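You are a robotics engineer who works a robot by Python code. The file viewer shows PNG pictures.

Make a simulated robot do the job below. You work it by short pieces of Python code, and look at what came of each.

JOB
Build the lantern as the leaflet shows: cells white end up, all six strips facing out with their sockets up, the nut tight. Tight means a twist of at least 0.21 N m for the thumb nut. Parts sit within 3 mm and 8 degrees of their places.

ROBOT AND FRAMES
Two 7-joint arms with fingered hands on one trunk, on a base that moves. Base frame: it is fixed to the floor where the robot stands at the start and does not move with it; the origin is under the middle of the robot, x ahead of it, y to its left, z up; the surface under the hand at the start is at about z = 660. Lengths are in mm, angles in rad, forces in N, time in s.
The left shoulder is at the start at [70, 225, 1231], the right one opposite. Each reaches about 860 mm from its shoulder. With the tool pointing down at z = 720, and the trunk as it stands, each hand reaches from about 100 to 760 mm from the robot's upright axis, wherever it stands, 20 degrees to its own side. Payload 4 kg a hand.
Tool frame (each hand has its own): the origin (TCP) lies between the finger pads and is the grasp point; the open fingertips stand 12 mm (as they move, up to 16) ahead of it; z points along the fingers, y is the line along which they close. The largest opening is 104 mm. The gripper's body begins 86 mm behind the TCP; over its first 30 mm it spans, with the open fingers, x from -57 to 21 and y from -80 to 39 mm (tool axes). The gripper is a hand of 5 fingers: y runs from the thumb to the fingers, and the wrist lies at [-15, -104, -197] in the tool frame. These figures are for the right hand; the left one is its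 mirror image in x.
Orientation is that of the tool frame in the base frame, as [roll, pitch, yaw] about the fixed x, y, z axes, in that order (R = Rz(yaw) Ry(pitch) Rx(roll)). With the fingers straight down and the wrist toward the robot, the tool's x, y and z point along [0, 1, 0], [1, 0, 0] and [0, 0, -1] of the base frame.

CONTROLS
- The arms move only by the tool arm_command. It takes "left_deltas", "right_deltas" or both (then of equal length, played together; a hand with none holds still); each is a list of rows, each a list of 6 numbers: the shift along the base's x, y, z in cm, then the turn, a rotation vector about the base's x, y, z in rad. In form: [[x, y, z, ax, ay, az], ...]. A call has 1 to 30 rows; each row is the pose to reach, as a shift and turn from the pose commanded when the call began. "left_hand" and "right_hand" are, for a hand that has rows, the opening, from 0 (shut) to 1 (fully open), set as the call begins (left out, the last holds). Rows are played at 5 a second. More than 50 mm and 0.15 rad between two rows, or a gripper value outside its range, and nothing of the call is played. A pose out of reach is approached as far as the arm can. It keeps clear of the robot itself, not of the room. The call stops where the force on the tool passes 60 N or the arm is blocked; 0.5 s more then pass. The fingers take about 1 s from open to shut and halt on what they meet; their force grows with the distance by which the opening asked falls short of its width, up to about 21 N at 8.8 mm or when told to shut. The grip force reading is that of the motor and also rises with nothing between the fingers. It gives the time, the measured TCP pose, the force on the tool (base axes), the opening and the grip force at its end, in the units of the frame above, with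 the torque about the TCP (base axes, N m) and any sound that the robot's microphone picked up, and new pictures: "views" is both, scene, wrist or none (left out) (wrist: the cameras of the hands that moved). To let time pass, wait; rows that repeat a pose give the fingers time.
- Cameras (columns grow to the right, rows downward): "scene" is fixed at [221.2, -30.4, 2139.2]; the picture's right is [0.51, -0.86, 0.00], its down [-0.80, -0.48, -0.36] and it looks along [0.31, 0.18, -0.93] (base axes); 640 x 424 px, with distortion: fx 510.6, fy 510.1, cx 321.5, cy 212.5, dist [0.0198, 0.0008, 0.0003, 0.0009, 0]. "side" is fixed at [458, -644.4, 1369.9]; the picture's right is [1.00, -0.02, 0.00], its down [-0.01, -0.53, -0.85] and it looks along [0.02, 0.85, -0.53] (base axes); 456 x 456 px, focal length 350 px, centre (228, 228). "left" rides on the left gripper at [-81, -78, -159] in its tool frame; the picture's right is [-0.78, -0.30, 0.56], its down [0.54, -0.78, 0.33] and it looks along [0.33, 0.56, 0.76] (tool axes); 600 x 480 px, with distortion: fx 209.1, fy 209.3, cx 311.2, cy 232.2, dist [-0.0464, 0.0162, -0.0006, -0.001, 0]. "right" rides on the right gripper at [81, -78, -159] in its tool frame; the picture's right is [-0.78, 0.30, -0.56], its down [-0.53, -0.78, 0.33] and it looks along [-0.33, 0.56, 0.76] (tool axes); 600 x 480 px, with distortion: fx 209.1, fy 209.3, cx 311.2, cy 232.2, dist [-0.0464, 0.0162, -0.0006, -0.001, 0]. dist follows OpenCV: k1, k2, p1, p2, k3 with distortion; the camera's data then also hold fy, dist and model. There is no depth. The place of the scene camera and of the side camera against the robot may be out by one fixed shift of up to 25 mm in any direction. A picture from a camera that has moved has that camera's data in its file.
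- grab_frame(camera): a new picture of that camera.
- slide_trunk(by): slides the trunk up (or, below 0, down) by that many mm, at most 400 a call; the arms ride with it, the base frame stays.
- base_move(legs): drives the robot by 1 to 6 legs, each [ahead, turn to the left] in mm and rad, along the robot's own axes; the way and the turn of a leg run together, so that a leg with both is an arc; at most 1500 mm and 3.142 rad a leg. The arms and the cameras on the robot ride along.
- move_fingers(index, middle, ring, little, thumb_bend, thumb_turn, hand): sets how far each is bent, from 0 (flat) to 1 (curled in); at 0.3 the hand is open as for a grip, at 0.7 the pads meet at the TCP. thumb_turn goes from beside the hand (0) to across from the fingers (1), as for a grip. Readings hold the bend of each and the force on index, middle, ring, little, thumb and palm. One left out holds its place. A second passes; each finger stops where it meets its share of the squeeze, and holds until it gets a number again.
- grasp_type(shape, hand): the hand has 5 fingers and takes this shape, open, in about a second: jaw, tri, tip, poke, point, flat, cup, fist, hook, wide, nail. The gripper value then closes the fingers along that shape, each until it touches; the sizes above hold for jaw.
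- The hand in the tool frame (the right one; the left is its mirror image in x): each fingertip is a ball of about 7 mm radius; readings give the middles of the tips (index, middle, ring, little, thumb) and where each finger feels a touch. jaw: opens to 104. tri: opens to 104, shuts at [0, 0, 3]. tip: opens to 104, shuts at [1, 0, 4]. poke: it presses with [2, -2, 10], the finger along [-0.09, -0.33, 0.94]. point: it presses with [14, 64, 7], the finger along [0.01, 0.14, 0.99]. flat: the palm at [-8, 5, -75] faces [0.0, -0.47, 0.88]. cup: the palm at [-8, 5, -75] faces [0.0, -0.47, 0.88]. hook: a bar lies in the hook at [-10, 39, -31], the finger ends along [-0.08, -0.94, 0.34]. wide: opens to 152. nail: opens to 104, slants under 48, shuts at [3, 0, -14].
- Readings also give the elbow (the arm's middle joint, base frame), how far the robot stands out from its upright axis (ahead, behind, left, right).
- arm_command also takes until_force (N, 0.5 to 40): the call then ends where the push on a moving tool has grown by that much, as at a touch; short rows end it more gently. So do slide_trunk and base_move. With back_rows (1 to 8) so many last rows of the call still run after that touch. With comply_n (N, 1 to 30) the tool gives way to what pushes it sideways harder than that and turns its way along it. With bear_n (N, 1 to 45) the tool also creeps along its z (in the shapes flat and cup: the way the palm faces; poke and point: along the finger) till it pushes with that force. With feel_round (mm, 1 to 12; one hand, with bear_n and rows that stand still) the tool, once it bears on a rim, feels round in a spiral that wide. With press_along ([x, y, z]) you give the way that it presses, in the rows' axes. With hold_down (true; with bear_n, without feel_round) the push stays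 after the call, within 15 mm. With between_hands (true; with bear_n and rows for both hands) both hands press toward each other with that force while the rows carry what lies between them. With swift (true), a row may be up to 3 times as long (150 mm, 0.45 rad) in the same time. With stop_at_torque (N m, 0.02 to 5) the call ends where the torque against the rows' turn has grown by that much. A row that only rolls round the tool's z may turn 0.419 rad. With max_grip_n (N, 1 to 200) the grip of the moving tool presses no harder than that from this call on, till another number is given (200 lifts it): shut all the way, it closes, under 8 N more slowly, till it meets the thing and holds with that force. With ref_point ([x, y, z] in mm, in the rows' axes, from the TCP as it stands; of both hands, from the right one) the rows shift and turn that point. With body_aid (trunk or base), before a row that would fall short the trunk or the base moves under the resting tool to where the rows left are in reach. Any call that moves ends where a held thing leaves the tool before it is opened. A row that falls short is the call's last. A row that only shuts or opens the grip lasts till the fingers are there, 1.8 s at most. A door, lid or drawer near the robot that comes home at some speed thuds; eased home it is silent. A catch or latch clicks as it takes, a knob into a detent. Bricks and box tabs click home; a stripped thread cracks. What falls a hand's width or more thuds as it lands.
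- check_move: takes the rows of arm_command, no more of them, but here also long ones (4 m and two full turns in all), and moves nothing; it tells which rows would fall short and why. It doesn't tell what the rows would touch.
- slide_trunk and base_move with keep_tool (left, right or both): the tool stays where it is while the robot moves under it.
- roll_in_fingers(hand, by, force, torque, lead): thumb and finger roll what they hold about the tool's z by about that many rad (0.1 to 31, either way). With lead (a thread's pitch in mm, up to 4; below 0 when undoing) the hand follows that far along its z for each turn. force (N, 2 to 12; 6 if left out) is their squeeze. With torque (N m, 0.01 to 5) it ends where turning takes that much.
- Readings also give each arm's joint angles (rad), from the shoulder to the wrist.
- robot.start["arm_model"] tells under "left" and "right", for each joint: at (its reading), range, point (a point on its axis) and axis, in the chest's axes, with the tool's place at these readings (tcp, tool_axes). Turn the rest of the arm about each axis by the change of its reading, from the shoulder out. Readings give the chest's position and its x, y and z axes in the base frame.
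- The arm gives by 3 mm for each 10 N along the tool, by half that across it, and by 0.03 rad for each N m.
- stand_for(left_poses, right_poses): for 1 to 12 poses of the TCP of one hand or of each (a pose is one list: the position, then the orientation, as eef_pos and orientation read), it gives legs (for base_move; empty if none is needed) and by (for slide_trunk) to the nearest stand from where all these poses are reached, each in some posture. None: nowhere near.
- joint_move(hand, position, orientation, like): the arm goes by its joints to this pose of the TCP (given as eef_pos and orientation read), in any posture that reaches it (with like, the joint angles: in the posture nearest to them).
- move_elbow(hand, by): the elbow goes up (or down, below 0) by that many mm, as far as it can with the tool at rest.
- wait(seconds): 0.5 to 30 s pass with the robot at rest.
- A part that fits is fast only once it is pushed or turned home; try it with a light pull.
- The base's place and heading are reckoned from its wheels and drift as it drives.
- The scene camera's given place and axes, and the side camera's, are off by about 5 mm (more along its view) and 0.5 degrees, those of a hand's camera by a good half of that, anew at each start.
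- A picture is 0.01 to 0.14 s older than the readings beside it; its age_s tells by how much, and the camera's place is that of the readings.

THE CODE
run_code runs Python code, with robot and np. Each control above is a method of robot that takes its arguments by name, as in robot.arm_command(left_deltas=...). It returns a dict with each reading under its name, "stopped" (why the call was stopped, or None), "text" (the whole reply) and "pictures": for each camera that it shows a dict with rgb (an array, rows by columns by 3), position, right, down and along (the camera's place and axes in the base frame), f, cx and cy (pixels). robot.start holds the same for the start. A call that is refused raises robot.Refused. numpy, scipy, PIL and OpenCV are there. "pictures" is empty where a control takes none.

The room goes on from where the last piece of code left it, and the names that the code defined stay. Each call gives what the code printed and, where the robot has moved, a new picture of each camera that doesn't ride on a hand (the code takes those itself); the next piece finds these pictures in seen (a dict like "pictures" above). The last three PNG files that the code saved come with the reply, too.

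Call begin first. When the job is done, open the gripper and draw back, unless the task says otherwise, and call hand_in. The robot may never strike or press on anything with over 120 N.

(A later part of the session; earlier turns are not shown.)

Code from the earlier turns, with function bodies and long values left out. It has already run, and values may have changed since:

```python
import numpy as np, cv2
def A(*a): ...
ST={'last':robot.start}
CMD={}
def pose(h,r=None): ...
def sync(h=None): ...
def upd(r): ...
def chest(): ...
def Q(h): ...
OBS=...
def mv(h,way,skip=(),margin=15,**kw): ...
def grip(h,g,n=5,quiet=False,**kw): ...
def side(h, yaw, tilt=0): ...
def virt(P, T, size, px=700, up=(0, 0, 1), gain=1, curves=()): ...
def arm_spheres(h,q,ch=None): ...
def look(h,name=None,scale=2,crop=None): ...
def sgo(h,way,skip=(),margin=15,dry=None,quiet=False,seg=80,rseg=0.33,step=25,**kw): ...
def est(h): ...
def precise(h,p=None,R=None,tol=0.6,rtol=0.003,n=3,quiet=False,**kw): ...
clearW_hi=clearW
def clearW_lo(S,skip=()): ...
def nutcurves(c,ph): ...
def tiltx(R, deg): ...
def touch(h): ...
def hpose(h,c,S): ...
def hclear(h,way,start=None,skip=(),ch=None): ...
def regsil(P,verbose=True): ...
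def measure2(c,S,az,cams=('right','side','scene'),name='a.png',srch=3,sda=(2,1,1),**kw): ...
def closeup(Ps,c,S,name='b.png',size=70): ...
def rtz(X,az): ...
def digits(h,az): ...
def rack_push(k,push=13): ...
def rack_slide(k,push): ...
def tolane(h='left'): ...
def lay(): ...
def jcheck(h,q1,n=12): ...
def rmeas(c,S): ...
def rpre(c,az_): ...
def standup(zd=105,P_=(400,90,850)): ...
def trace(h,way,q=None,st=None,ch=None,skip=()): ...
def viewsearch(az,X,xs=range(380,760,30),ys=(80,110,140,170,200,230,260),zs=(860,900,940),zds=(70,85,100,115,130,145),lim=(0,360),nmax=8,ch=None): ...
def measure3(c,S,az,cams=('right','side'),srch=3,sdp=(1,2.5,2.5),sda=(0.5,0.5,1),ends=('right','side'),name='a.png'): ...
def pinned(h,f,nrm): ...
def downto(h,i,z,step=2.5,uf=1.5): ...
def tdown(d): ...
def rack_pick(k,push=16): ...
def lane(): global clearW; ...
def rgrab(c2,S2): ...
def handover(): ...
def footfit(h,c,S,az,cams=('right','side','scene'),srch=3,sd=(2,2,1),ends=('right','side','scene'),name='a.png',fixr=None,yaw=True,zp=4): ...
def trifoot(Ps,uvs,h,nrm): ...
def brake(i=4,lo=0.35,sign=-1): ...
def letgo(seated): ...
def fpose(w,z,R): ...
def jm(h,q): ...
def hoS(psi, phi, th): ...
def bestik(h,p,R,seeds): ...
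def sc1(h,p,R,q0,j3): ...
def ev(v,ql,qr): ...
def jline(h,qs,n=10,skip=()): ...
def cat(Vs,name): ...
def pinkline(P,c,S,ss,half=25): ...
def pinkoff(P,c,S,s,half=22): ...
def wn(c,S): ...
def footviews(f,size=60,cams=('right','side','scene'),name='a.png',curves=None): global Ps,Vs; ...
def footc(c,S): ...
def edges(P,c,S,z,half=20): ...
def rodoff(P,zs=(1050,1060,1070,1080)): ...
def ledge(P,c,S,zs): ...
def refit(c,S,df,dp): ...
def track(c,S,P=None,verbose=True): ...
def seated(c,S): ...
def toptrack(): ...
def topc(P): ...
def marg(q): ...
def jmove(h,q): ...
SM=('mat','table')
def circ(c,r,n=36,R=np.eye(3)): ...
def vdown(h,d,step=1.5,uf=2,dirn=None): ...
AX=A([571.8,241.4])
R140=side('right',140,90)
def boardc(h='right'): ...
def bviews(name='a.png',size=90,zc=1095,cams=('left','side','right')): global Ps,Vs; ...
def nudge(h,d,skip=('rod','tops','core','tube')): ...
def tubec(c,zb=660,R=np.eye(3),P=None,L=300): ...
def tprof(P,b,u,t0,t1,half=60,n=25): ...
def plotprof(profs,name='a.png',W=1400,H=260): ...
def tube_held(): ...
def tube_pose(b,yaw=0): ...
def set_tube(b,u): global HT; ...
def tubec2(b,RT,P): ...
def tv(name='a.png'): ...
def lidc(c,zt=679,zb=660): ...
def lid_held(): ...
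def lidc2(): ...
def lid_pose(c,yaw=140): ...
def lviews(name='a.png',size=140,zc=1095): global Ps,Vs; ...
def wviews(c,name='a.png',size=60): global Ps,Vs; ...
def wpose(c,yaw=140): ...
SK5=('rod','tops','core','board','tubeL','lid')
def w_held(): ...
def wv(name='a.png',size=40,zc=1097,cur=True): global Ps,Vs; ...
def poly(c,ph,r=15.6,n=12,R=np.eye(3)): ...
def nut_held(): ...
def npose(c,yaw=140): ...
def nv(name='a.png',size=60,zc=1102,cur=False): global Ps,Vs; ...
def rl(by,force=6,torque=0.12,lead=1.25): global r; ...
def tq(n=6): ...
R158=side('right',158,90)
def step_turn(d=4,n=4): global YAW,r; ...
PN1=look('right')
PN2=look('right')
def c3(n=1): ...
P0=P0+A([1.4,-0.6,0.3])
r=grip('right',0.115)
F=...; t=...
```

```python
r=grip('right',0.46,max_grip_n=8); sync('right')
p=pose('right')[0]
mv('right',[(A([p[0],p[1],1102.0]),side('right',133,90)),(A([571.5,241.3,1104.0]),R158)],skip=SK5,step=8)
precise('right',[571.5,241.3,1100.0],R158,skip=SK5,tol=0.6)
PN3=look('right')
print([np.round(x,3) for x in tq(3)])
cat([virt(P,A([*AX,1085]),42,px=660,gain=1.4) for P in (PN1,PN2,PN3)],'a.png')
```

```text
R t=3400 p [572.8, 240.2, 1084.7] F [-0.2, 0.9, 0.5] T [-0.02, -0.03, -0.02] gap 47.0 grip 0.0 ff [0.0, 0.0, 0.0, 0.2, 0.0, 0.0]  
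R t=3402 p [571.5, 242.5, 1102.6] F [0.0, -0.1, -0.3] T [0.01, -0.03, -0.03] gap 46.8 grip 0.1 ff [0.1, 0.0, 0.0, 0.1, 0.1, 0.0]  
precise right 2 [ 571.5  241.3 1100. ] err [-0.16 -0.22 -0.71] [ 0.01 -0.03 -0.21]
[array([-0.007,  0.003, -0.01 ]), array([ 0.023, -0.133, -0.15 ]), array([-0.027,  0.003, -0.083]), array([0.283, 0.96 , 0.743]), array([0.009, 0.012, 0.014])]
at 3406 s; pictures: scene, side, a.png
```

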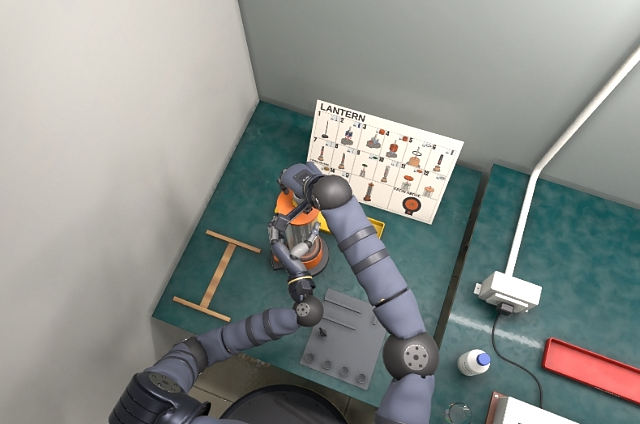

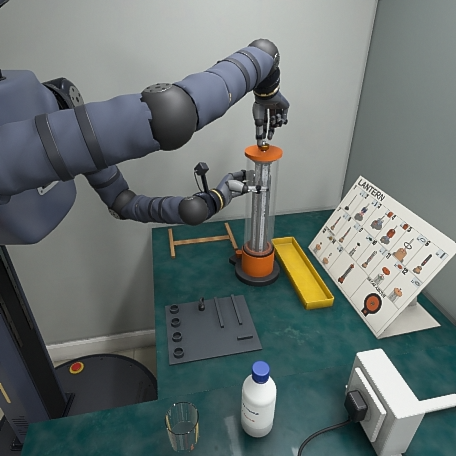

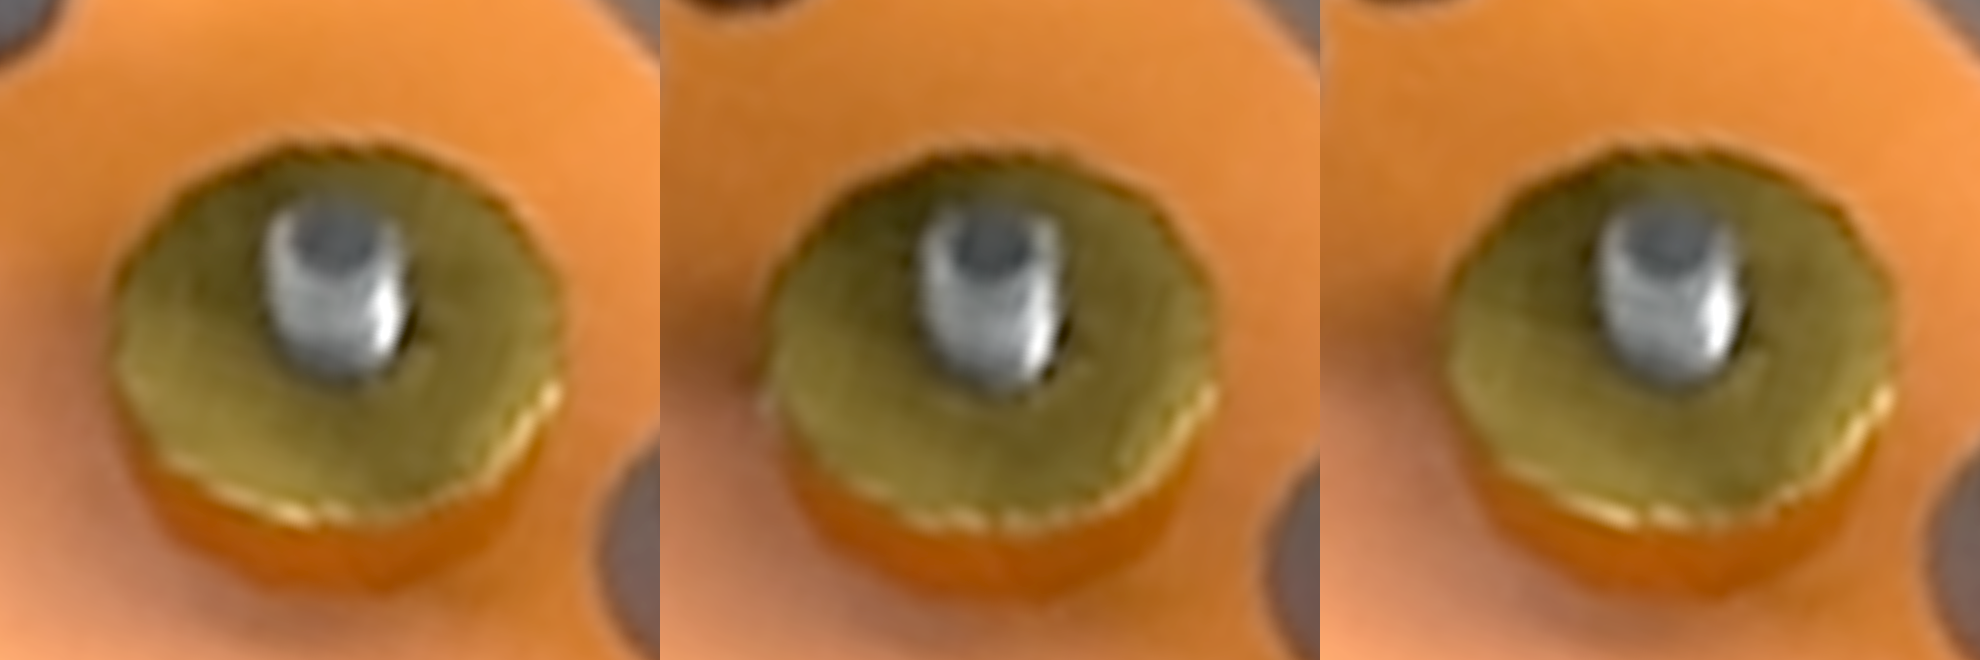

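```python
mv('right',[(A([575,241,1150.0]),R140)],skip=SK5,step=15)
print(OBS.keys() if hasattr(OBS,'keys') else OBS)
```

```text
R t=3408 p [575.1, 241.1, 1149.0] F [-0.1, -0.6, 0.0] T [0.04, 0.04, 0.02] gap 46.8 grip 0.0 ff [0.1, 0.0, 0.1, 0.0, 0.0, 0.0]  
clearW (S, skip=())
dict_keys(['rod', 'base', 'bottle', 'glass', 'box', 'tray1', 'tray2', 'tray3', 'mat', 'dev', 'eye', 'knob', 'housing', 'lip', 'core', 'tops', 'board', 'tubeL', 'lid'])
at 3408 s; pictures: scene, side
```

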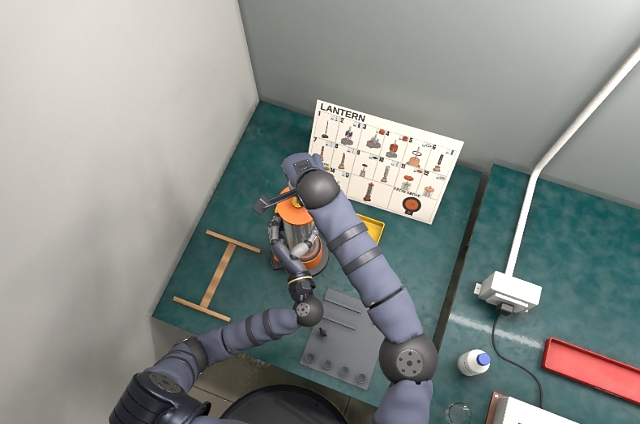

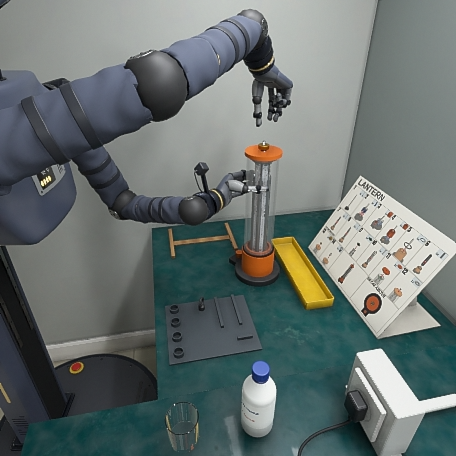

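```python
sync('left')
pL,RLh=CMD['left']; print(pL.round(1),RLh.round(3),Q('left'),chest()[0])
LHOLD=(pL.copy(),RLh.copy())
zL=RLh[:,2]
print(np.degrees(np.arctan2(zL[1],zL[0])))
print(side('left',10,0).round(3))
wayL=[(pL-72*zL,RLh),(A([490,215,1030.]),side('left',-20,12)),(A([470,215,1030.]),side('left',-50,15))]
qL=trace('left',wayL,skip=('tubeL','core','rod','tops','lid','board'))
d=sgo('left',wayL[:1],skip=SK5,dry=(Q('left'),CMD['left'],None),seg=40,rseg=0.15)
d=sgo('left',wayL[1:],dry=d[:3],seg=40,rseg=0.15)
print({k:OBS[k] for k in ('eye','lid','tubeL','mat')})
```

```text
[566.9 244.1 978.6] [[-0.001 -0.171  0.985]
 [ 0.008  0.985  0.171]
 [-1.     0.008 -0.   ]] [ 0.244  0.271 -0.644  1.881 -1.189 -1.55   2.806] [  -0.5    0.5 1188.3]
9.854902286567047
[[ 0.    -0.174  0.985]
 [ 0.     0.985  0.174]
 [-1.     0.     0.   ]]
[531. 238. 979.] zd 10 [ 0.17  0.29 -0.68  1.98 -1.24 -1.6   2.79] 0.000 [145.  85.]
[496. 232. 979.] zd 10 [ 0.09  0.3  -0.71  2.07 -1.29 -1.64  2.78] 0.000 [141.  65.]
[494. 226. 996.] zd -0 [ 0.07  0.39 -0.69  2.24 -1.13 -1.55  2.65] 0.000 [110.  74.]
[ 492.  221. 1013.] zd -10 [ 0.06  0.5  -0.64  2.38 -0.91 -1.48  2.54] 0.000 [78. 88.]
[ 490.  215. 1030.] zd -20 [ 0.14  0.67 -0.64  2.45 -0.64 -1.45  2.53] 0.033 [ 34. 110.]
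[ 483.  215. 1030.] zd -30 [ 0.21  0.96 -0.73  2.45 -0.5  -1.28  2.75] 0.072 [-32. 131.]
[ 477.  215. 1030.] zd -40 [ 0.27  1.23 -0.81  2.45 -0.43 -1.02  2.94] 0.073 [-76. 157.]
[ 470.  215. 1030.] zd -50 [-0.03  1.35 -0.46  2.45 -0.36 -0.73  2.94] 0.038 [-95. 180.]
dry [496. 232. 979.] (141.4, 'column') 0 elbow moves [] [ 0.09  0.3  -0.71  2.07 -1.29 -1.64  2.78] elbow [114. 310. 872.] arm/body 141 65
dry [ 470.  215. 1030.] (-12.0, 'lid') 0.077 elbow moves [-27, -27, -15, -27, -7] [-0.22  0.36  0.19  2.45  0.53 -0.85  1.39] elbow [ 21. 346. 884.] arm/body 90 142
{'eye': ((400.7, 73.9), 18, 712), 'lid': (array([571.8, 241.4]), 51, 1070), 'tubeL': (array([571.8, 241.4]), 44, 1059), 'mat': ((430, 10), 110, 690)}
at 3408 s; pictures: none, as the robot has not moved
```

```python
CE=A([400.7,73.9,693.0]); PH=73.0
def eyepose(c,ph,tilt,lean=20,dz=6,dy=2.3):
    R0=side('right',ph,tilt); R=tiltx(R0,lean)
    return A(c)-dz*R0[:,2]+dy*R0[:,1],R
clearW=clearW_hi
sync('right')
d0=sgo('right',[(A([590,60,1150.]),side('right',135,90))],dry=(Q('right'),CMD['right'],None))
for tilt in (45,55,65):
  for lean in (20,10):
    print('---',tilt,lean)
    p,R=eyepose(CE,PH,tilt,lean)
    R0=side('right',PH,tilt)
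    d=sgo('right',[(A([560,-60,1000.]),side('right',115,80)),(A([480,-60,820.]),tiltx(side('right',90,tilt),lean/2)),(p-60*R0[:,2]+A(0,0,10),R)],dry=d0[:3])
    d=sgo('right',[(p,R)],skip=SM+('eye',),dry=d[:3])
    S=arm_spheres('right',d[0])[0]; print('lowest',(S[:,2]-S[:,3]).min().round(1))
```

```text
dry [ 590.   60. 1150.] (43.8, 'rod') 0 elbow moves [] [ 1.89  0.26 -1.55  1.35  1.63 -1.13  0.37] elbow [ 377. -291. 1291.] arm/body 305 234
--- 45 20
dry [389.  29. 750.] (31.0, 'eye') 0.0 elbow moves [] [ 0.22  0.41 -1.42  1.87 -0.9  -1.27  2.39] elbow [ 140. -337.  886.] arm/body 133 23
dry [402.  69. 697.] (64.0, 'arm') 0 elbow moves [] [ 0.23  0.25 -1.43  1.58 -0.95 -1.19  2.51] elbow [ 146. -287.  873.] arm/body 135 38
lowest 679.5
--- 45 10
dry [389.  29. 750.] (36.4, 'eye') 0.0 elbow moves [] [ 0.26  0.49 -1.37  1.95 -0.69 -1.12  2.31] elbow [ 149. -361.  898.] arm/body 114 40
dry [402.  69. 697.] (63.5, 'arm') 0 elbow moves [] [ 0.26  0.33 -1.39  1.67 -0.76 -1.03  2.4 ] elbow [ 154. -313.  881.] arm/body 128 52
lowest 682.5
--- 55 20
dry [392.  37. 757.] (32.1, 'eye') 0.0 elbow moves [-44, 25] [ 0.37  0.35 -1.53  1.89 -0.73 -1.47  2.23] elbow [ 184. -318.  892.] arm/body 104 28
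dry [402.  70. 698.] (38.3, 'arm') 0 elbow moves [] [ 0.35  0.22 -1.55  1.6  -0.77 -1.37  2.35] elbow [ 182. -276.  882.] arm/body 106 41
lowest 678.6
--- 55 10
dry [392.  37. 757.] (37.6, 'eye') 0.0 elbow moves [25, 24] [ 0.8   0.37 -1.9   1.97 -0.33 -1.51  2.51] elbow [ 289. -327.  964.] arm/body 59 58
dry [402.  70. 698.] (33.9, 'arm') 0 elbow moves [] [ 0.73  0.25 -1.91  1.7  -0.37 -1.4   2.58] elbow [ 280. -287.  941.] arm/body 68 85
lowest 682.8
--- 65 20
dry [395.  47. 763.] (8.5, 'arm') 0.0 elbow moves [-44] [ 0.43  0.26 -1.55  1.87 -0.62 -1.62  2.05] elbow [ 205. -289.  894.] arm/body 88 38
dry [402.  71. 698.] (8.7, 'arm') 0 elbow moves [] [ 0.4   0.16 -1.57  1.6  -0.66 -1.49  2.18] elbow [ 197. -259.  886.] arm/body 97 43
lowest 677.9
--- 65 10
dry [395.  47. 763.] (0.9, 'arm') 0.0 elbow moves [] [ 0.74  0.3  -1.76  1.95 -0.23 -1.62  2.25] elbow [ 283. -303.  949.] arm/body 70 67
dry [402.  71. 698.] (2.3, 'arm') 0 elbow moves [] [ 0.68  0.2  -1.8   1.69 -0.28 -1.48  2.33] elbow [ 271. -273.  931.] arm/body 67 85
lowest 682.6
at 3408 s; pictures: none, as the robot has not moved
```

```python
TILT=45
p,R=eyepose(CE,PH,TILT); R0=side('right',PH,TILT)
wayIn=[(A([560,-60,1000.]),side('right',115,80)),(A([490,-60,820.]),tiltx(side('right',90,TILT),10)),(p-60*R0[:,2]+A(0,0,10),R)]
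d=sgo('right',wayIn,dry=d0[:3])
d=sgo('right',[(p,R)],skip=SM+('eye',),dry=d[:3])
d=sgo('right',[(p+A(0,0,50),R)],skip=SM+('eye',),dry=d[:3])
dup=d
for yaw in (100,120):
    print('yaw',yaw)
    Ry=tiltx(side('right',yaw,TILT),20)
    d=sgo('right',[(A([490,-60,830.]),tiltx(side('right',85,TILT),20)),(A([580,-40,1000.]),Ry),(A([590,80,1170.]),Ry)],dry=dup[:3])
    d=sgo('right',[eyepose([*AX,1150],yaw,TILT)],skip=SK5,dry=d[:3])
    d=sgo('right',[eyepose([*AX,1115],yaw,TILT)],skip=SK5,dry=d[:3]); d1=d
    for y in range(yaw-20,40,-20):
        d=sgo('right',[eyepose([*AX,1115],y,TILT)],skip=SK5,dry=d[:3],rseg=0.15)
    d=d1
    for y in range(yaw+20,190,20):
        d=sgo('right',[eyepose([*AX,1115],y,TILT)],skip=SK5,dry=d[:3],rseg=0.15)
    break
print([ (j['range']) for j in robot.start['arm_model']['right']['joints']] if 'joints' in robot.start['arm_model']['right'] else robot.start['arm_model']['right'].keys())
```

```text
dry [389.  29. 750.] (30.9, 'eye') 0.0 elbow moves [] [ 0.21  0.4  -1.4   1.87 -0.9  -1.26  2.38] elbow [ 137. -337.  885.] arm/body 136 22
dry [402.  69. 697.] (64.0, 'arm') 0 elbow moves [] [ 0.22  0.25 -1.42  1.58 -0.96 -1.19  2.51] elbow [ 144. -287.  872.] arm/body 137 37
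dry [402.  69. 747.] (39.6, 'arm') 0 elbow moves [] [ 0.23  0.28 -1.4   1.76 -0.89 -1.26  2.36] elbow [ 147. -296.  875.] arm/body 133 27
yaw 100
Traceback (most recent call last):
  File "code598", line 11, in <module>
    d=sgo('right',[(A([490,-60,830.]),tiltx(side('right',85,TILT),20)),(A([580,-40,1000.]),Ry),(A([590,80,1170.]),Ry)],dry=dup[:3])
                                            ~~~~^^^^^^^^^^^^^^^^^
TypeError: 'numpy.ndarray' object is not callable
at 3408 s; pictures: none, as the robot has not moved
```

```python
from scipy.spatial.transform import Rotation as Rot
Ry=lambda a: Rot.from_euler('y',a,degrees=True).as_matrix()
print(np.abs(side('right',140,90)-R140).max(), np.abs(side('right',158,90)-R158).max(), np.abs(side('right',PH,TILT)-R0).max())
for yaw in (100,):
    print('yaw',yaw)
    RY_=tiltx(side('right',yaw,TILT),20)
    d=sgo('right',[(A([490,-60,830.]),tiltx(side('right',85,TILT),20)),(A([580,-40,1000.]),RY_),(A([590,80,1170.]),RY_)],dry=dup[:3])
    d=sgo('right',[eyepose([*AX,1150],yaw,TILT)],skip=SK5,dry=d[:3])
    d=sgo('right',[eyepose([*AX,1115],yaw,TILT)],skip=SK5,dry=d[:3]); d1=d
    for y in range(yaw-20,30,-20):
        print(y,end=' '); d=sgo('right',[eyepose([*AX,1115],y,TILT)],skip=SK5,dry=d[:3],rseg=0.15)
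    d=d1
    for y in range(yaw+20,190,20):
        print(y,end=' '); d=sgo('right',[eyepose([*AX,1115],y,TILT)],skip=SK5,dry=d[:3],rseg=0.15)
am=robot.start['arm_model']['right']
print(am if not isinstance(am,dict) else {k:(v if k!='joints' else [j['range'] for j in v]) for k,v in am.items()})
```

```text
0.0 0.0 0.0
yaw 100
dry [ 590.   80. 1170.] (26.7, 'eye') 0 elbow moves [] [ 1.52  0.45 -1.27  1.85  0.73 -1.03  1.79] elbow [ 374. -352. 1178.] arm/body 227 247
dry [ 575.  238. 1154.] (109.6, 'arm') 0 elbow moves [] [ 1.53  0.   -1.34  1.54  0.55 -1.1   1.93] elbow [ 399. -207. 1180.] arm/body 227 220
dry [ 575.  238. 1119.] (76.6, 'arm') 0 elbow moves [] [ 1.47  0.01 -1.38  1.56  0.48 -1.07  1.97] elbow [ 398. -210. 1159.] arm/body 208 220
80 dry [ 573.  237. 1119.] (69.3, 'arm') 0.0 elbow moves [] [ 1.48 -0.15 -1.4   1.51  0.32 -1.47  2.21] elbow [ 392. -155. 1163.] arm/body 229 203
60 dry [ 572.  237. 1119.] (72.7, 'arm') 0.009 elbow moves [] [ 1.66 -0.34 -1.57  1.3   0.49 -1.72  2.51] elbow [ 372.  -95. 1215.] arm/body 302 183
40 dry [ 570.  237. 1119.] (61.4, 'arm') 0.228 elbow moves [9] [ 1.71 -0.34 -1.65  1.27  0.64 -1.95  2.76] elbow [ 371.  -95. 1230.] arm/body 304 181
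120 dry [ 576.  239. 1119.] (83.6, 'arm') 0.0 elbow moves [] [ 1.52  0.1  -1.42  1.45  0.9  -0.65  1.53] elbow [ 399. -239. 1173.] arm/body 216 230
140 dry [ 577.  240. 1119.] (114.4, 'arm') 0.001 elbow moves [] [ 1.5   0.06 -1.37  1.16  1.79 -0.59  0.48] elbow [ 399. -224. 1170.] arm/body 215 225
160 dry [ 577.  242. 1119.] (117.0, 'arm') 0.001 elbow moves [] [ 1.47 -0.19 -1.12  0.61  2.11 -1.07 -0.23] elbow [ 390. -145. 1166.] arm/body 236 201
180 dry [ 576.  244. 1119.] (103.6, 'arm') 0.141 elbow moves [] [ 1.61 -0.34 -1.57  0.22  2.76 -1.38 -0.62] elbow [ 373.  -95. 1201.] arm/body 292 184
{'at': [1.37462, 0.22515, -1.43536, 1.84499, -2.38272, 1.69576, -1.63433], 'range': [[-1.15192, 2.96706], [-0.40143, 2.56563], [-2.56563, 2.56563], [0.03491, 2.51327], [-2.86234, 2.86234], [-2.00713, 2.00713], [-3.00197, 3.00197]], 'point': [[69.8, -155.2, 0.1], [69.8, -225.2, 0.0], [164.5, -247.3, -18.8], [390.2, -279.6, -60.8], [407.5, -180.4, -50.3], [402.3, 28.3, -21.3], [435.4, 28.3, -65.3]], 'axis': [[0.0, -1.0, -0.0002], [-0.1947, 0.0002, -0.9809], [0.9561, -0.2233, -0.1898], [0.1634, -0.1318, 0.9777], [-0.0246, 0.9902, 0.1376], [-0.7971, 0.0636, -0.6004], [0.6016, 0.0, -0.7988]], 'slides': [False, False, False, False, False, False, False], 'tcp': [506.7, 43.3, -218.6], 'tool_axes': [[0.0001, 1.0, 0.0001], [1.0, -0.0001, -0.0002], [-0.0002, 0.0001, -1.0]]}
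at 3408 s; pictures: none, as the robot has not moved
```

```python
clearW=clearW_lo
sgo('right',[(A([590,60,1150.]),side('right',135,90))])
sgo('right',[wayIn[0]])
sgo('right',[wayIn[1]])
print(ST['last']['stops so far'])
```

```text
R t=3410 p [589.7, 59.8, 1149.3] F [0.1, -0.8, 0.8] T [0.03, -0.02, 0.01] gap 46.8 grip 0.0 ff [0.0, 0.0, 0.1, 0.0, 0.0, 0.0]  
  q [ 1.885  0.26  -1.543  1.361  1.618 -1.136  0.374] elbow [376.9, -290.9, 1292.4] out [650.0, 270.0, 373.0, 357.0] chest z 1189.9 clear (np.float64(123.10182429531847), 'lid')
R t=3414 p [558.6, -61.7, 1000.9] F [0.4, -0.2, -0.9] T [0.0, 0.0, -0.01] gap 46.8 grip 0.1 ff [0.0, 0.1, 0.0, 0.0, 0.0, 0.0]  
  q [ 1.689  0.693 -1.714  1.834  1.279 -0.908  0.892] elbow [333.2, -420.3, 1217.6] out [627.0, 270.0, 374.0, 489.0] chest z 1189.3 clear (np.float64(195.1255898991938), 'bottle')
R t=3417 p [489.9, -58.4, 821.2] F [-0.4, 0.1, 0.6] T [0.02, -0.04, -0.02] gap 46.8 grip 0.0 ff [0.0, 0.0, 0.0, 0.0, 0.0, 0.0]  
  q [ 0.698  0.866 -1.396  1.991 -0.129 -0.602  2.136] elbow [220.7, -465.0, 1018.5] out [589.0, 270.0, 374.0, 532.0] chest z 1189.0 clear (np.float64(78.53101164944175), 'dev')
2
at 3417 s; pictures: scene, side
```

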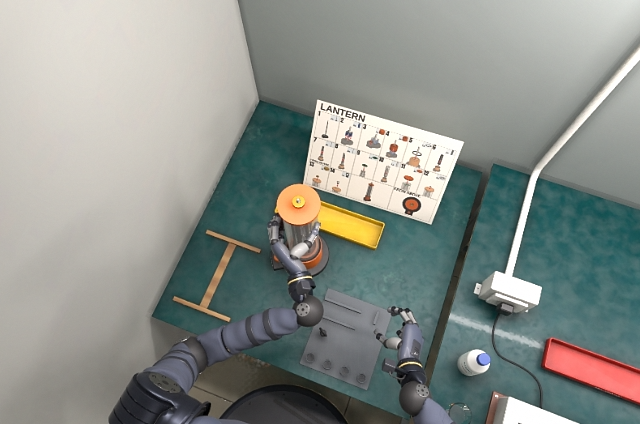

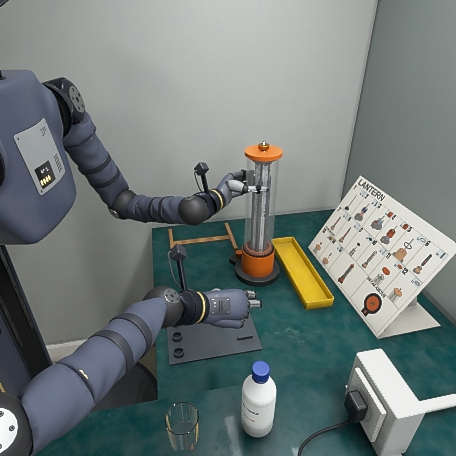

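```python
clearW=clearW_hi
r=grip('right',0.38,max_grip_n=4)
sgo('right',[wayIn[2]],step=18)
Pr=look('right'); Pe1=Pr
Psd=look('side'); Psc=look('scene')
cat([virt(P,CE-A(0,0,5),70,px=660,gain=1.6,curves=nutcurves(CE,PH)) for P in (Pr,Psd)]+[virt(Psc,CE,90,px=660,gain=1.6,up=(1,0,0),curves=nutcurves(CE,PH))],'a.png')
```

```text
R t=3419 p [489.1, -59.2, 820.9] F [1.0, 0.1, -0.2] T [-0.03, 0.01, -0.02] gap 40.6 grip 0.0 ff [0.1, 0.1, 0.0, 0.1, 0.0, 0.0]  
R t=3422 p [389.4, 28.3, 747.9] F [-0.5, -0.3, -0.6] T [-0.04, 0.0, 0.02] gap 40.4 grip 0.0 ff [0.0, 0.1, 0.1, 0.1, 0.0, 0.1]  
  q [ 0.208  0.408 -1.405  1.868 -0.902 -1.251  2.384] elbow [137.9, -337.3, 886.3] out [589.0, 270.0, 374.0, 401.0] chest z 1189.2 clear (np.float64(30.738964930182505), 'eye')
at 3422 s; pictures: scene, side, a.png
```

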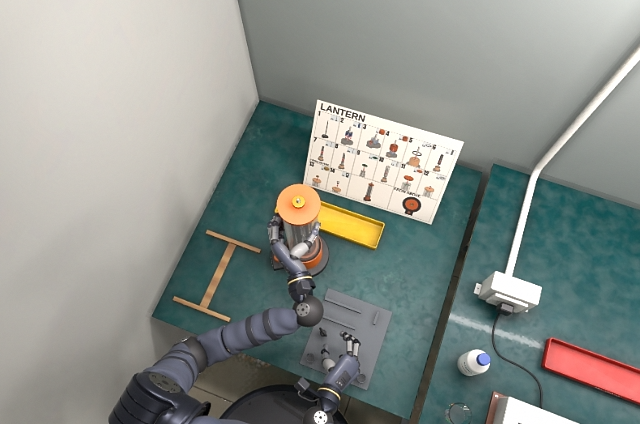

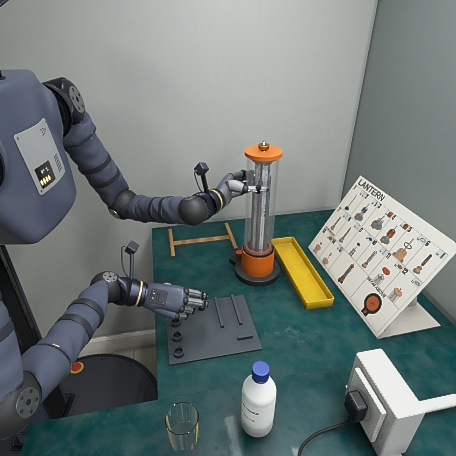

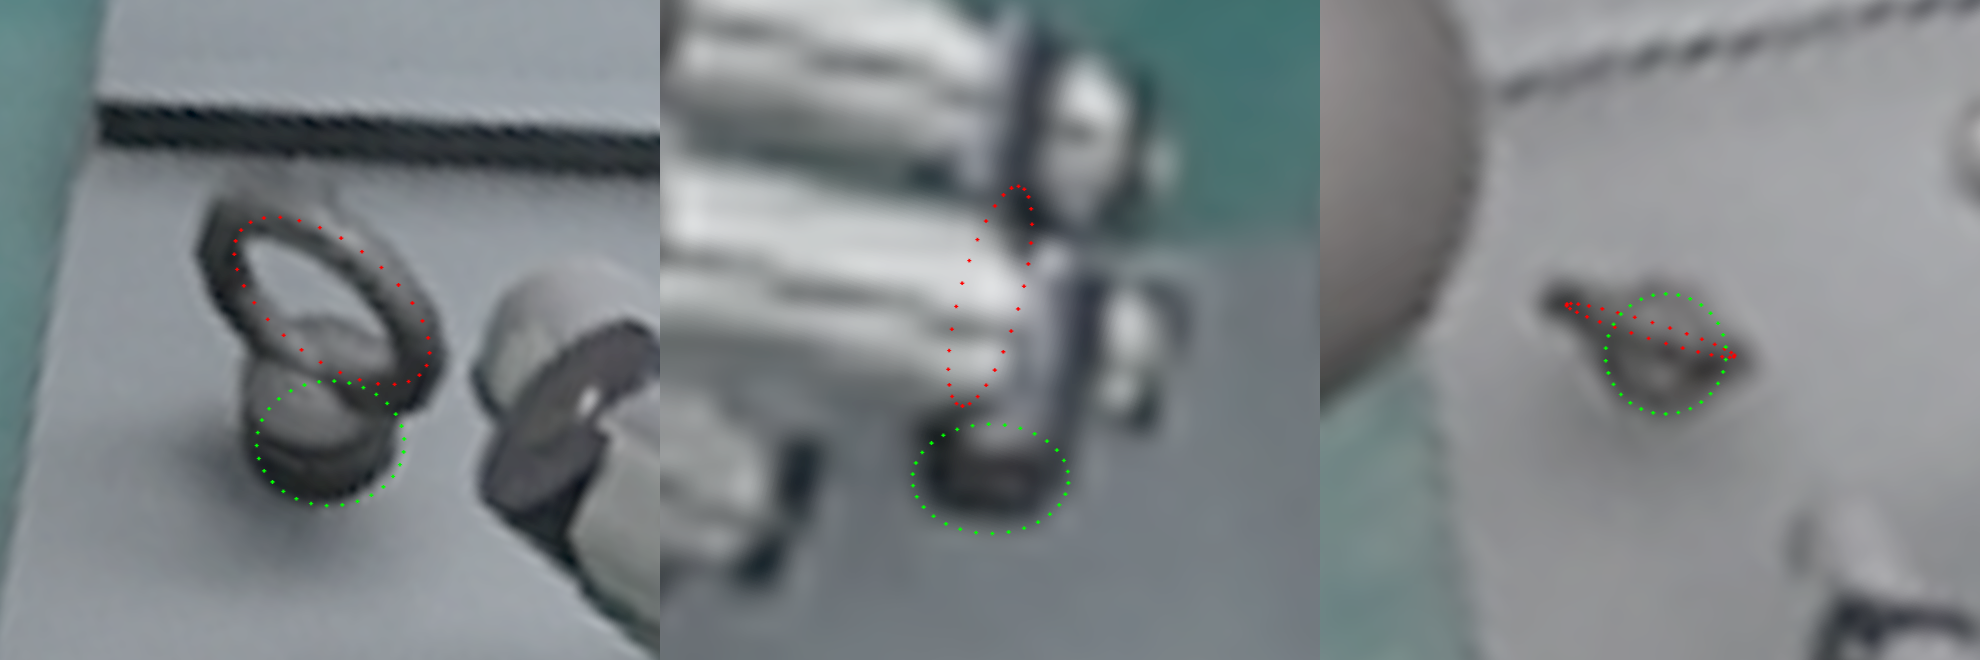

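```python
CE=A([400.2,74.7,693.0])
p,R=eyepose(CE,PH,TILT); R0=side('right',PH,TILT)
r=grip('right',0.30)
mv('right',[(p-25*R0[:,2],R)],skip=SM+('eye',),step=10)
precise('right',p-25*R0[:,2],R,skip=SM+('eye',),tol=0.7)
r=mv('right',[(p,R)],skip=SM+('eye',),step=4,until_force=2)
precise('right',p,R,skip=SM+('eye',),tol=0.5)
print(touch('right')[:2])
Pr=look('right'); Psd=look('side'); Psc=look('scene')
def tipsW():
    pe,Re=est('right'); T=A(ST['last']['right_fingertips'])[[0,1,4]]; return pe+T@Re.T
TW=tipsW(); print(TW.round(1))
cat([virt(P,CE-A(0,0,5),70,px=660,gain=1.6,curves=nutcurves(CE,PH)+[TW]) for P in (Pr,Psd)]+[virt(Psc,CE,90,px=660,gain=1.6,up=(1,0,0),curves=nutcurves(CE,PH)+[TW])],'a.png')
```

```text
R t=3424 p [389.4, 28.3, 747.9] F [1.0, -0.3, 1.1] T [0.0, 0.01, -0.03] gap 31.0 grip 0.0 ff [0.0, 0.0, 0.0, 0.0, 0.1, 0.1]  
R t=3425 p [396.0, 51.9, 713.7] F [-0.6, 0.5, 0.4] T [0.0, 0.0, 0.0] gap 31.2 grip 0.0 ff [0.0, 0.0, 0.0, 0.0, 0.0, 0.0]  
precise right 2 [396.   53.1 714.9] err [ 0.37  0.17 -1.64] [ 0.16 -0.23  0.25]
R t=3429 p [402.1, 70.6, 696.1] F [0.1, -0.2, -0.2] T [-0.01, -0.02, 0.01] gap 31.2 grip 0.1 ff [0.0, 0.0, 0.0, 0.1, 0.0, 0.0]  
precise right 2 [401.2  70.  697.2] err [ 0.36 -0.96 -0.37] [-0.1   0.08  0.01]
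[[0.0, 0.0, 0.0, 0.1, 0.0, 0.0], [[8.5, 22.6, 4.2], [-9.8, 23.4, 3.9], [-25.0, -7.2, -55.3], [-36.3, -7.9, -61.9], [-0.3, -22.7, 2.5]]]
[[424.2  65.6 705.5]
 [420.9  52.6 693. ]
 [384.   81.6 689.5]]
at 3432 s; pictures: scene, side, a.png
```

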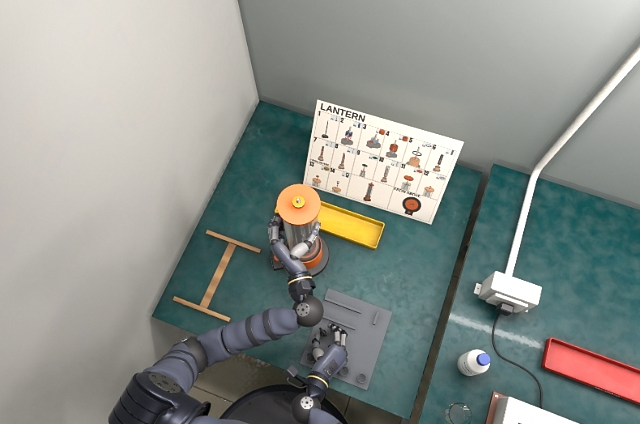

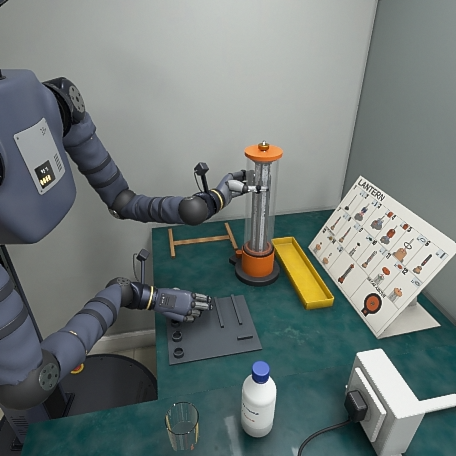

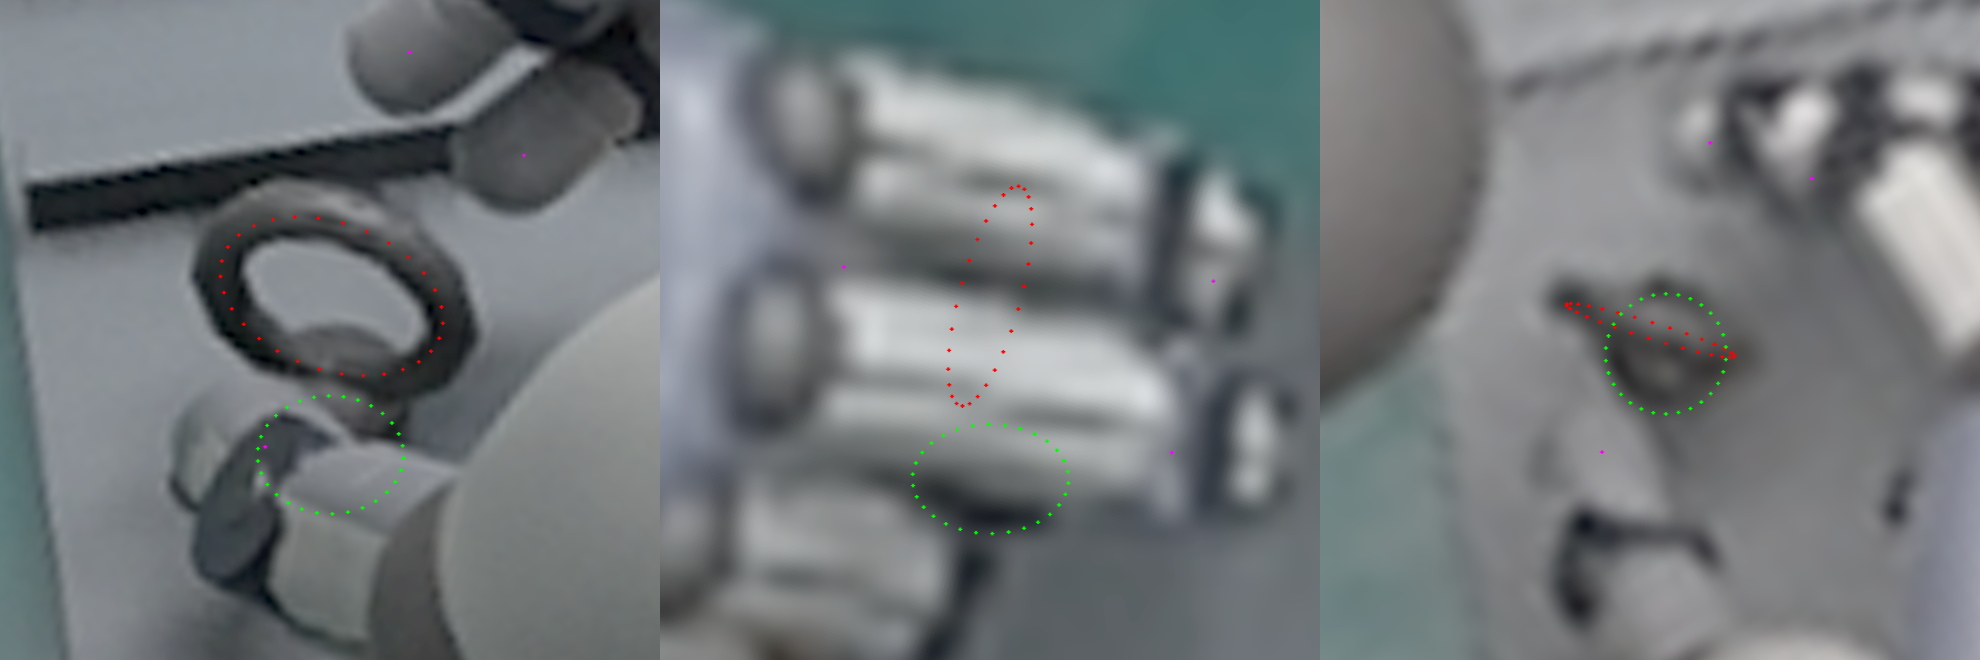

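```python
r=grip('right',0.0,max_grip_n=4)
r=upd(robot.wait(seconds=1.0))
print(touch('right'),r['right_mean force'],r['right_finger_gap'])
Pr=look('right'); Psd=look('side'); Psc=look('scene'); TW=tipsW(); print(TW.round(1))
cat([virt(P,CE-A(0,0,5),70,px=660,gain=1.6,curves=nutcurves(CE,PH)+[TW]) for P in (Pr,Psd)]+[virt(Psc,CE,90,px=660,gain=1.6,up=(1,0,0),curves=nutcurves(CE,PH)+[TW])],'a.png')
```

```text
R t=3434 p [402.5, 69.1, 697.1] F [-0.7, 0.0, 0.2] T [0.0, -0.02, 0.02] gap 0.2 grip 4.3 ff [0.2, 0.0, 0.0, 0.1, 0.1, 0.0]  
[[0.1, 0.0, 0.1, 0.0, 0.0, 0.0], [[7.8, 6.8, 3.7], [-8.3, 6.1, 4.6], [-24.8, -5.7, -63.4], [-38.2, -5.9, -68.2], [-0.3, -6.2, 4.1]], [None, None, None, None, [-0.6, -2.9, 3.5]]] [0.03, -0.02, -0.12] 0.2
[[411.1  72.8 701.9]
 [407.7  62.8 689.7]
 [398.9  74.1 692.7]]
at 3435 s; pictures: scene, side, a.png
```

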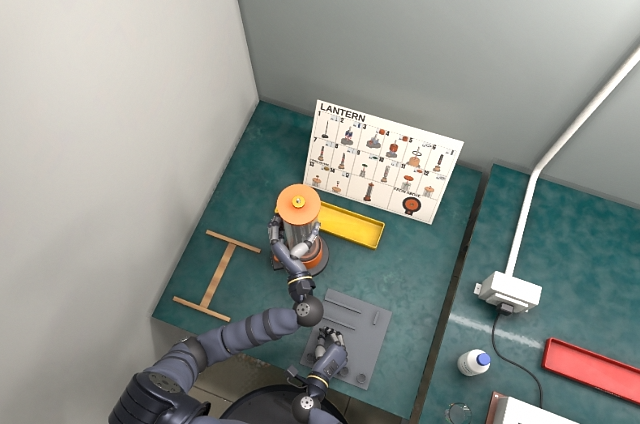

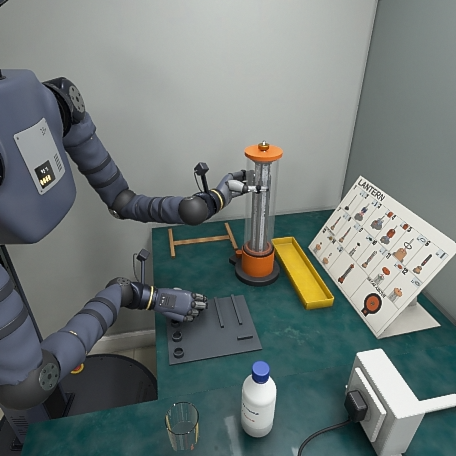

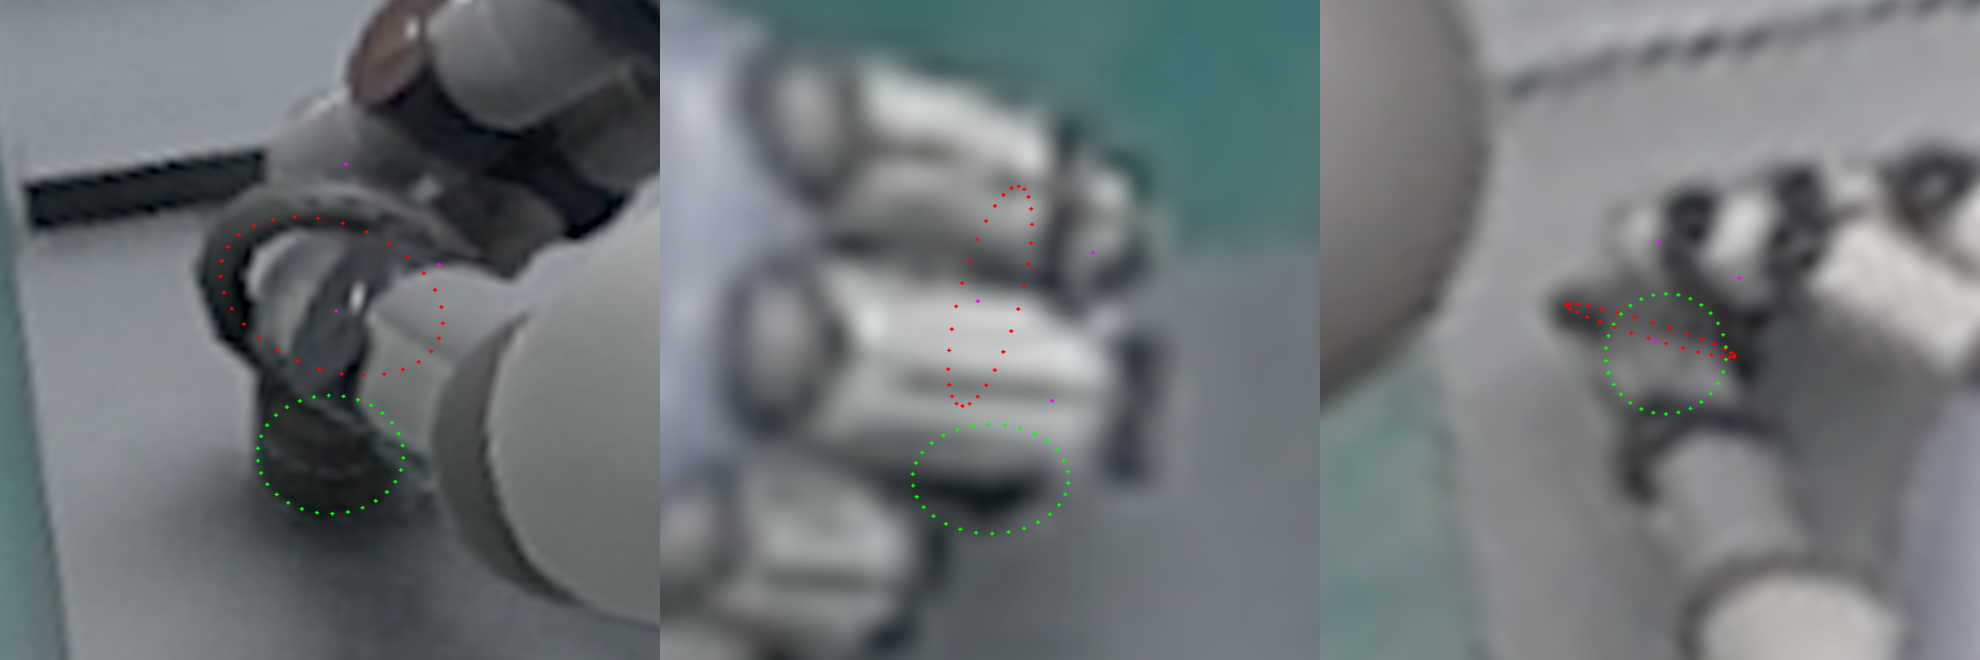

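```python
r=grip('right',0.2); sync('right')
p,R=eyepose(CE,PH,TILT,dz=9.5,dy=1.8)
precise('right',p,R,skip=SM+('eye',),tol=0.4,n=4)
r=grip('right',0.0,max_grip_n=4)
r=upd(robot.wait(seconds=1.0))
print(touch('right'),r['right_mean force'],r['right_finger_gap'],est('right')[0].round(1))
Pr=look('right'); Psd=look('side'); Psc=look('scene'); TW=tipsW(); print(TW.round(1))
cat([virt(P,CE-A(0,0,5),70,px=660,gain=1.6,curves=nutcurves(CE,PH)+[TW]) for P in (Pr,Psd)]+[virt(Psc,CE,90,px=660,gain=1.6,up=(1,0,0),curves=nutcurves(CE,PH)+[TW])],'a.png')
```

```text
R t=3437 p [402.5, 69.1, 697.1] F [0.6, -1.0, 0.3] T [0.02, 0.0, 0.01] gap 20.6 grip 0.2 ff [0.0, 0.0, 0.1, 0.0, 0.1, 0.0]  
precise right 3 [400.   67.7 699.7] err [0.51 0.49 0.58] [-0.02  0.09  0.03]
R t=3442 p [400.2, 68.1, 700.8] F [-0.4, -0.2, -0.9] T [-0.01, 0.02, -0.02] gap 0.0 grip 3.1 ff [2.0, 0.1, 0.0, 0.0, 0.0, 0.0]  
[[1.7, 0.0, 0.0, 0.0, 0.0, 0.0], [[9.3, 2.9, 4.5], [-9.4, 2.9, 4.6], [-25.2, -6.5, -60.9], [-37.4, -7.5, -67.2], [-0.2, -9.3, 2.8]], [[8.8, -0.7, -1.9], None, None, None, None]] [-0.04, -0.47, -0.06] 0.0 [400.5  68.3 700.4]
[[407.1  75.6 704.7]
 [403.3  63.  691.4]
 [394.2  74.4 696.2]]
at 3443 s; pictures: scene, side, a.png
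```

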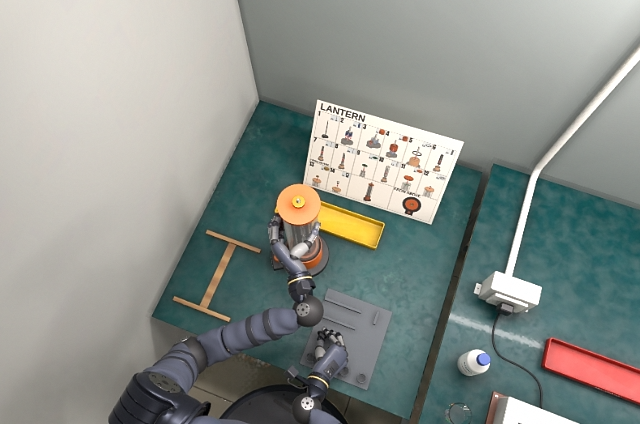

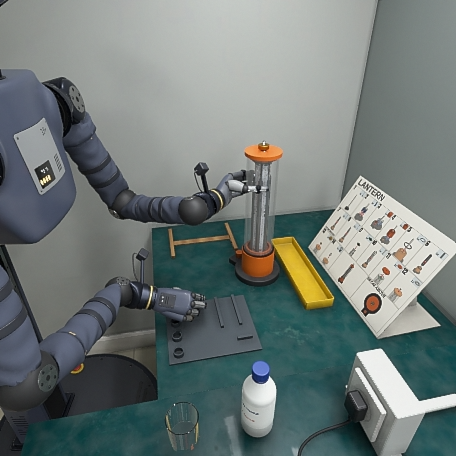

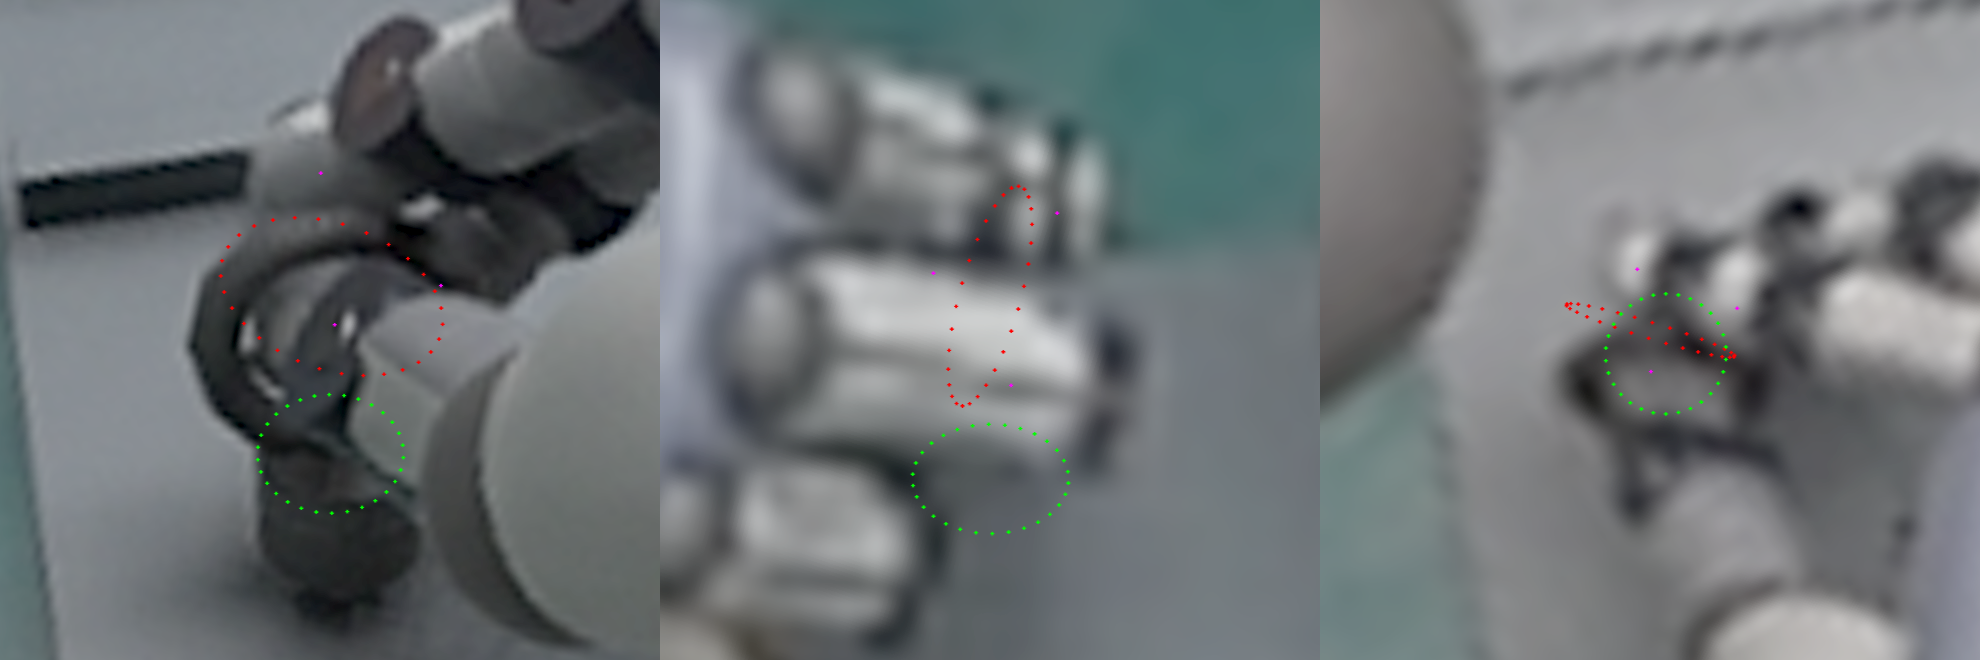

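```python
Pr=look('right'); Psd=look('side'); Psc=look('scene')
Vr=virt(Pr,CE-A(0,0,10),70,px=900,gain=2.0); Vc=virt(Psc,CE,90,px=900,gain=1.8,up=(1,0,0))
cat([Vr,Vc],'a.png')
print(Pr['position'],touch('right'))
```

```text
[272.434  76.938 842.488] [[1.7, 0.0, 0.0, 0.0, 0.0, 0.0], [[9.3, 2.9, 4.5], [-9.4, 2.9, 4.6], [-25.2, -6.5, -60.9], [-37.4, -7.5, -67.2], [-0.2, -9.3, 2.8]], [[8.8, -0.7, -1.9], None, None, None, None]]
at 3443 s; pictures: a.png
```

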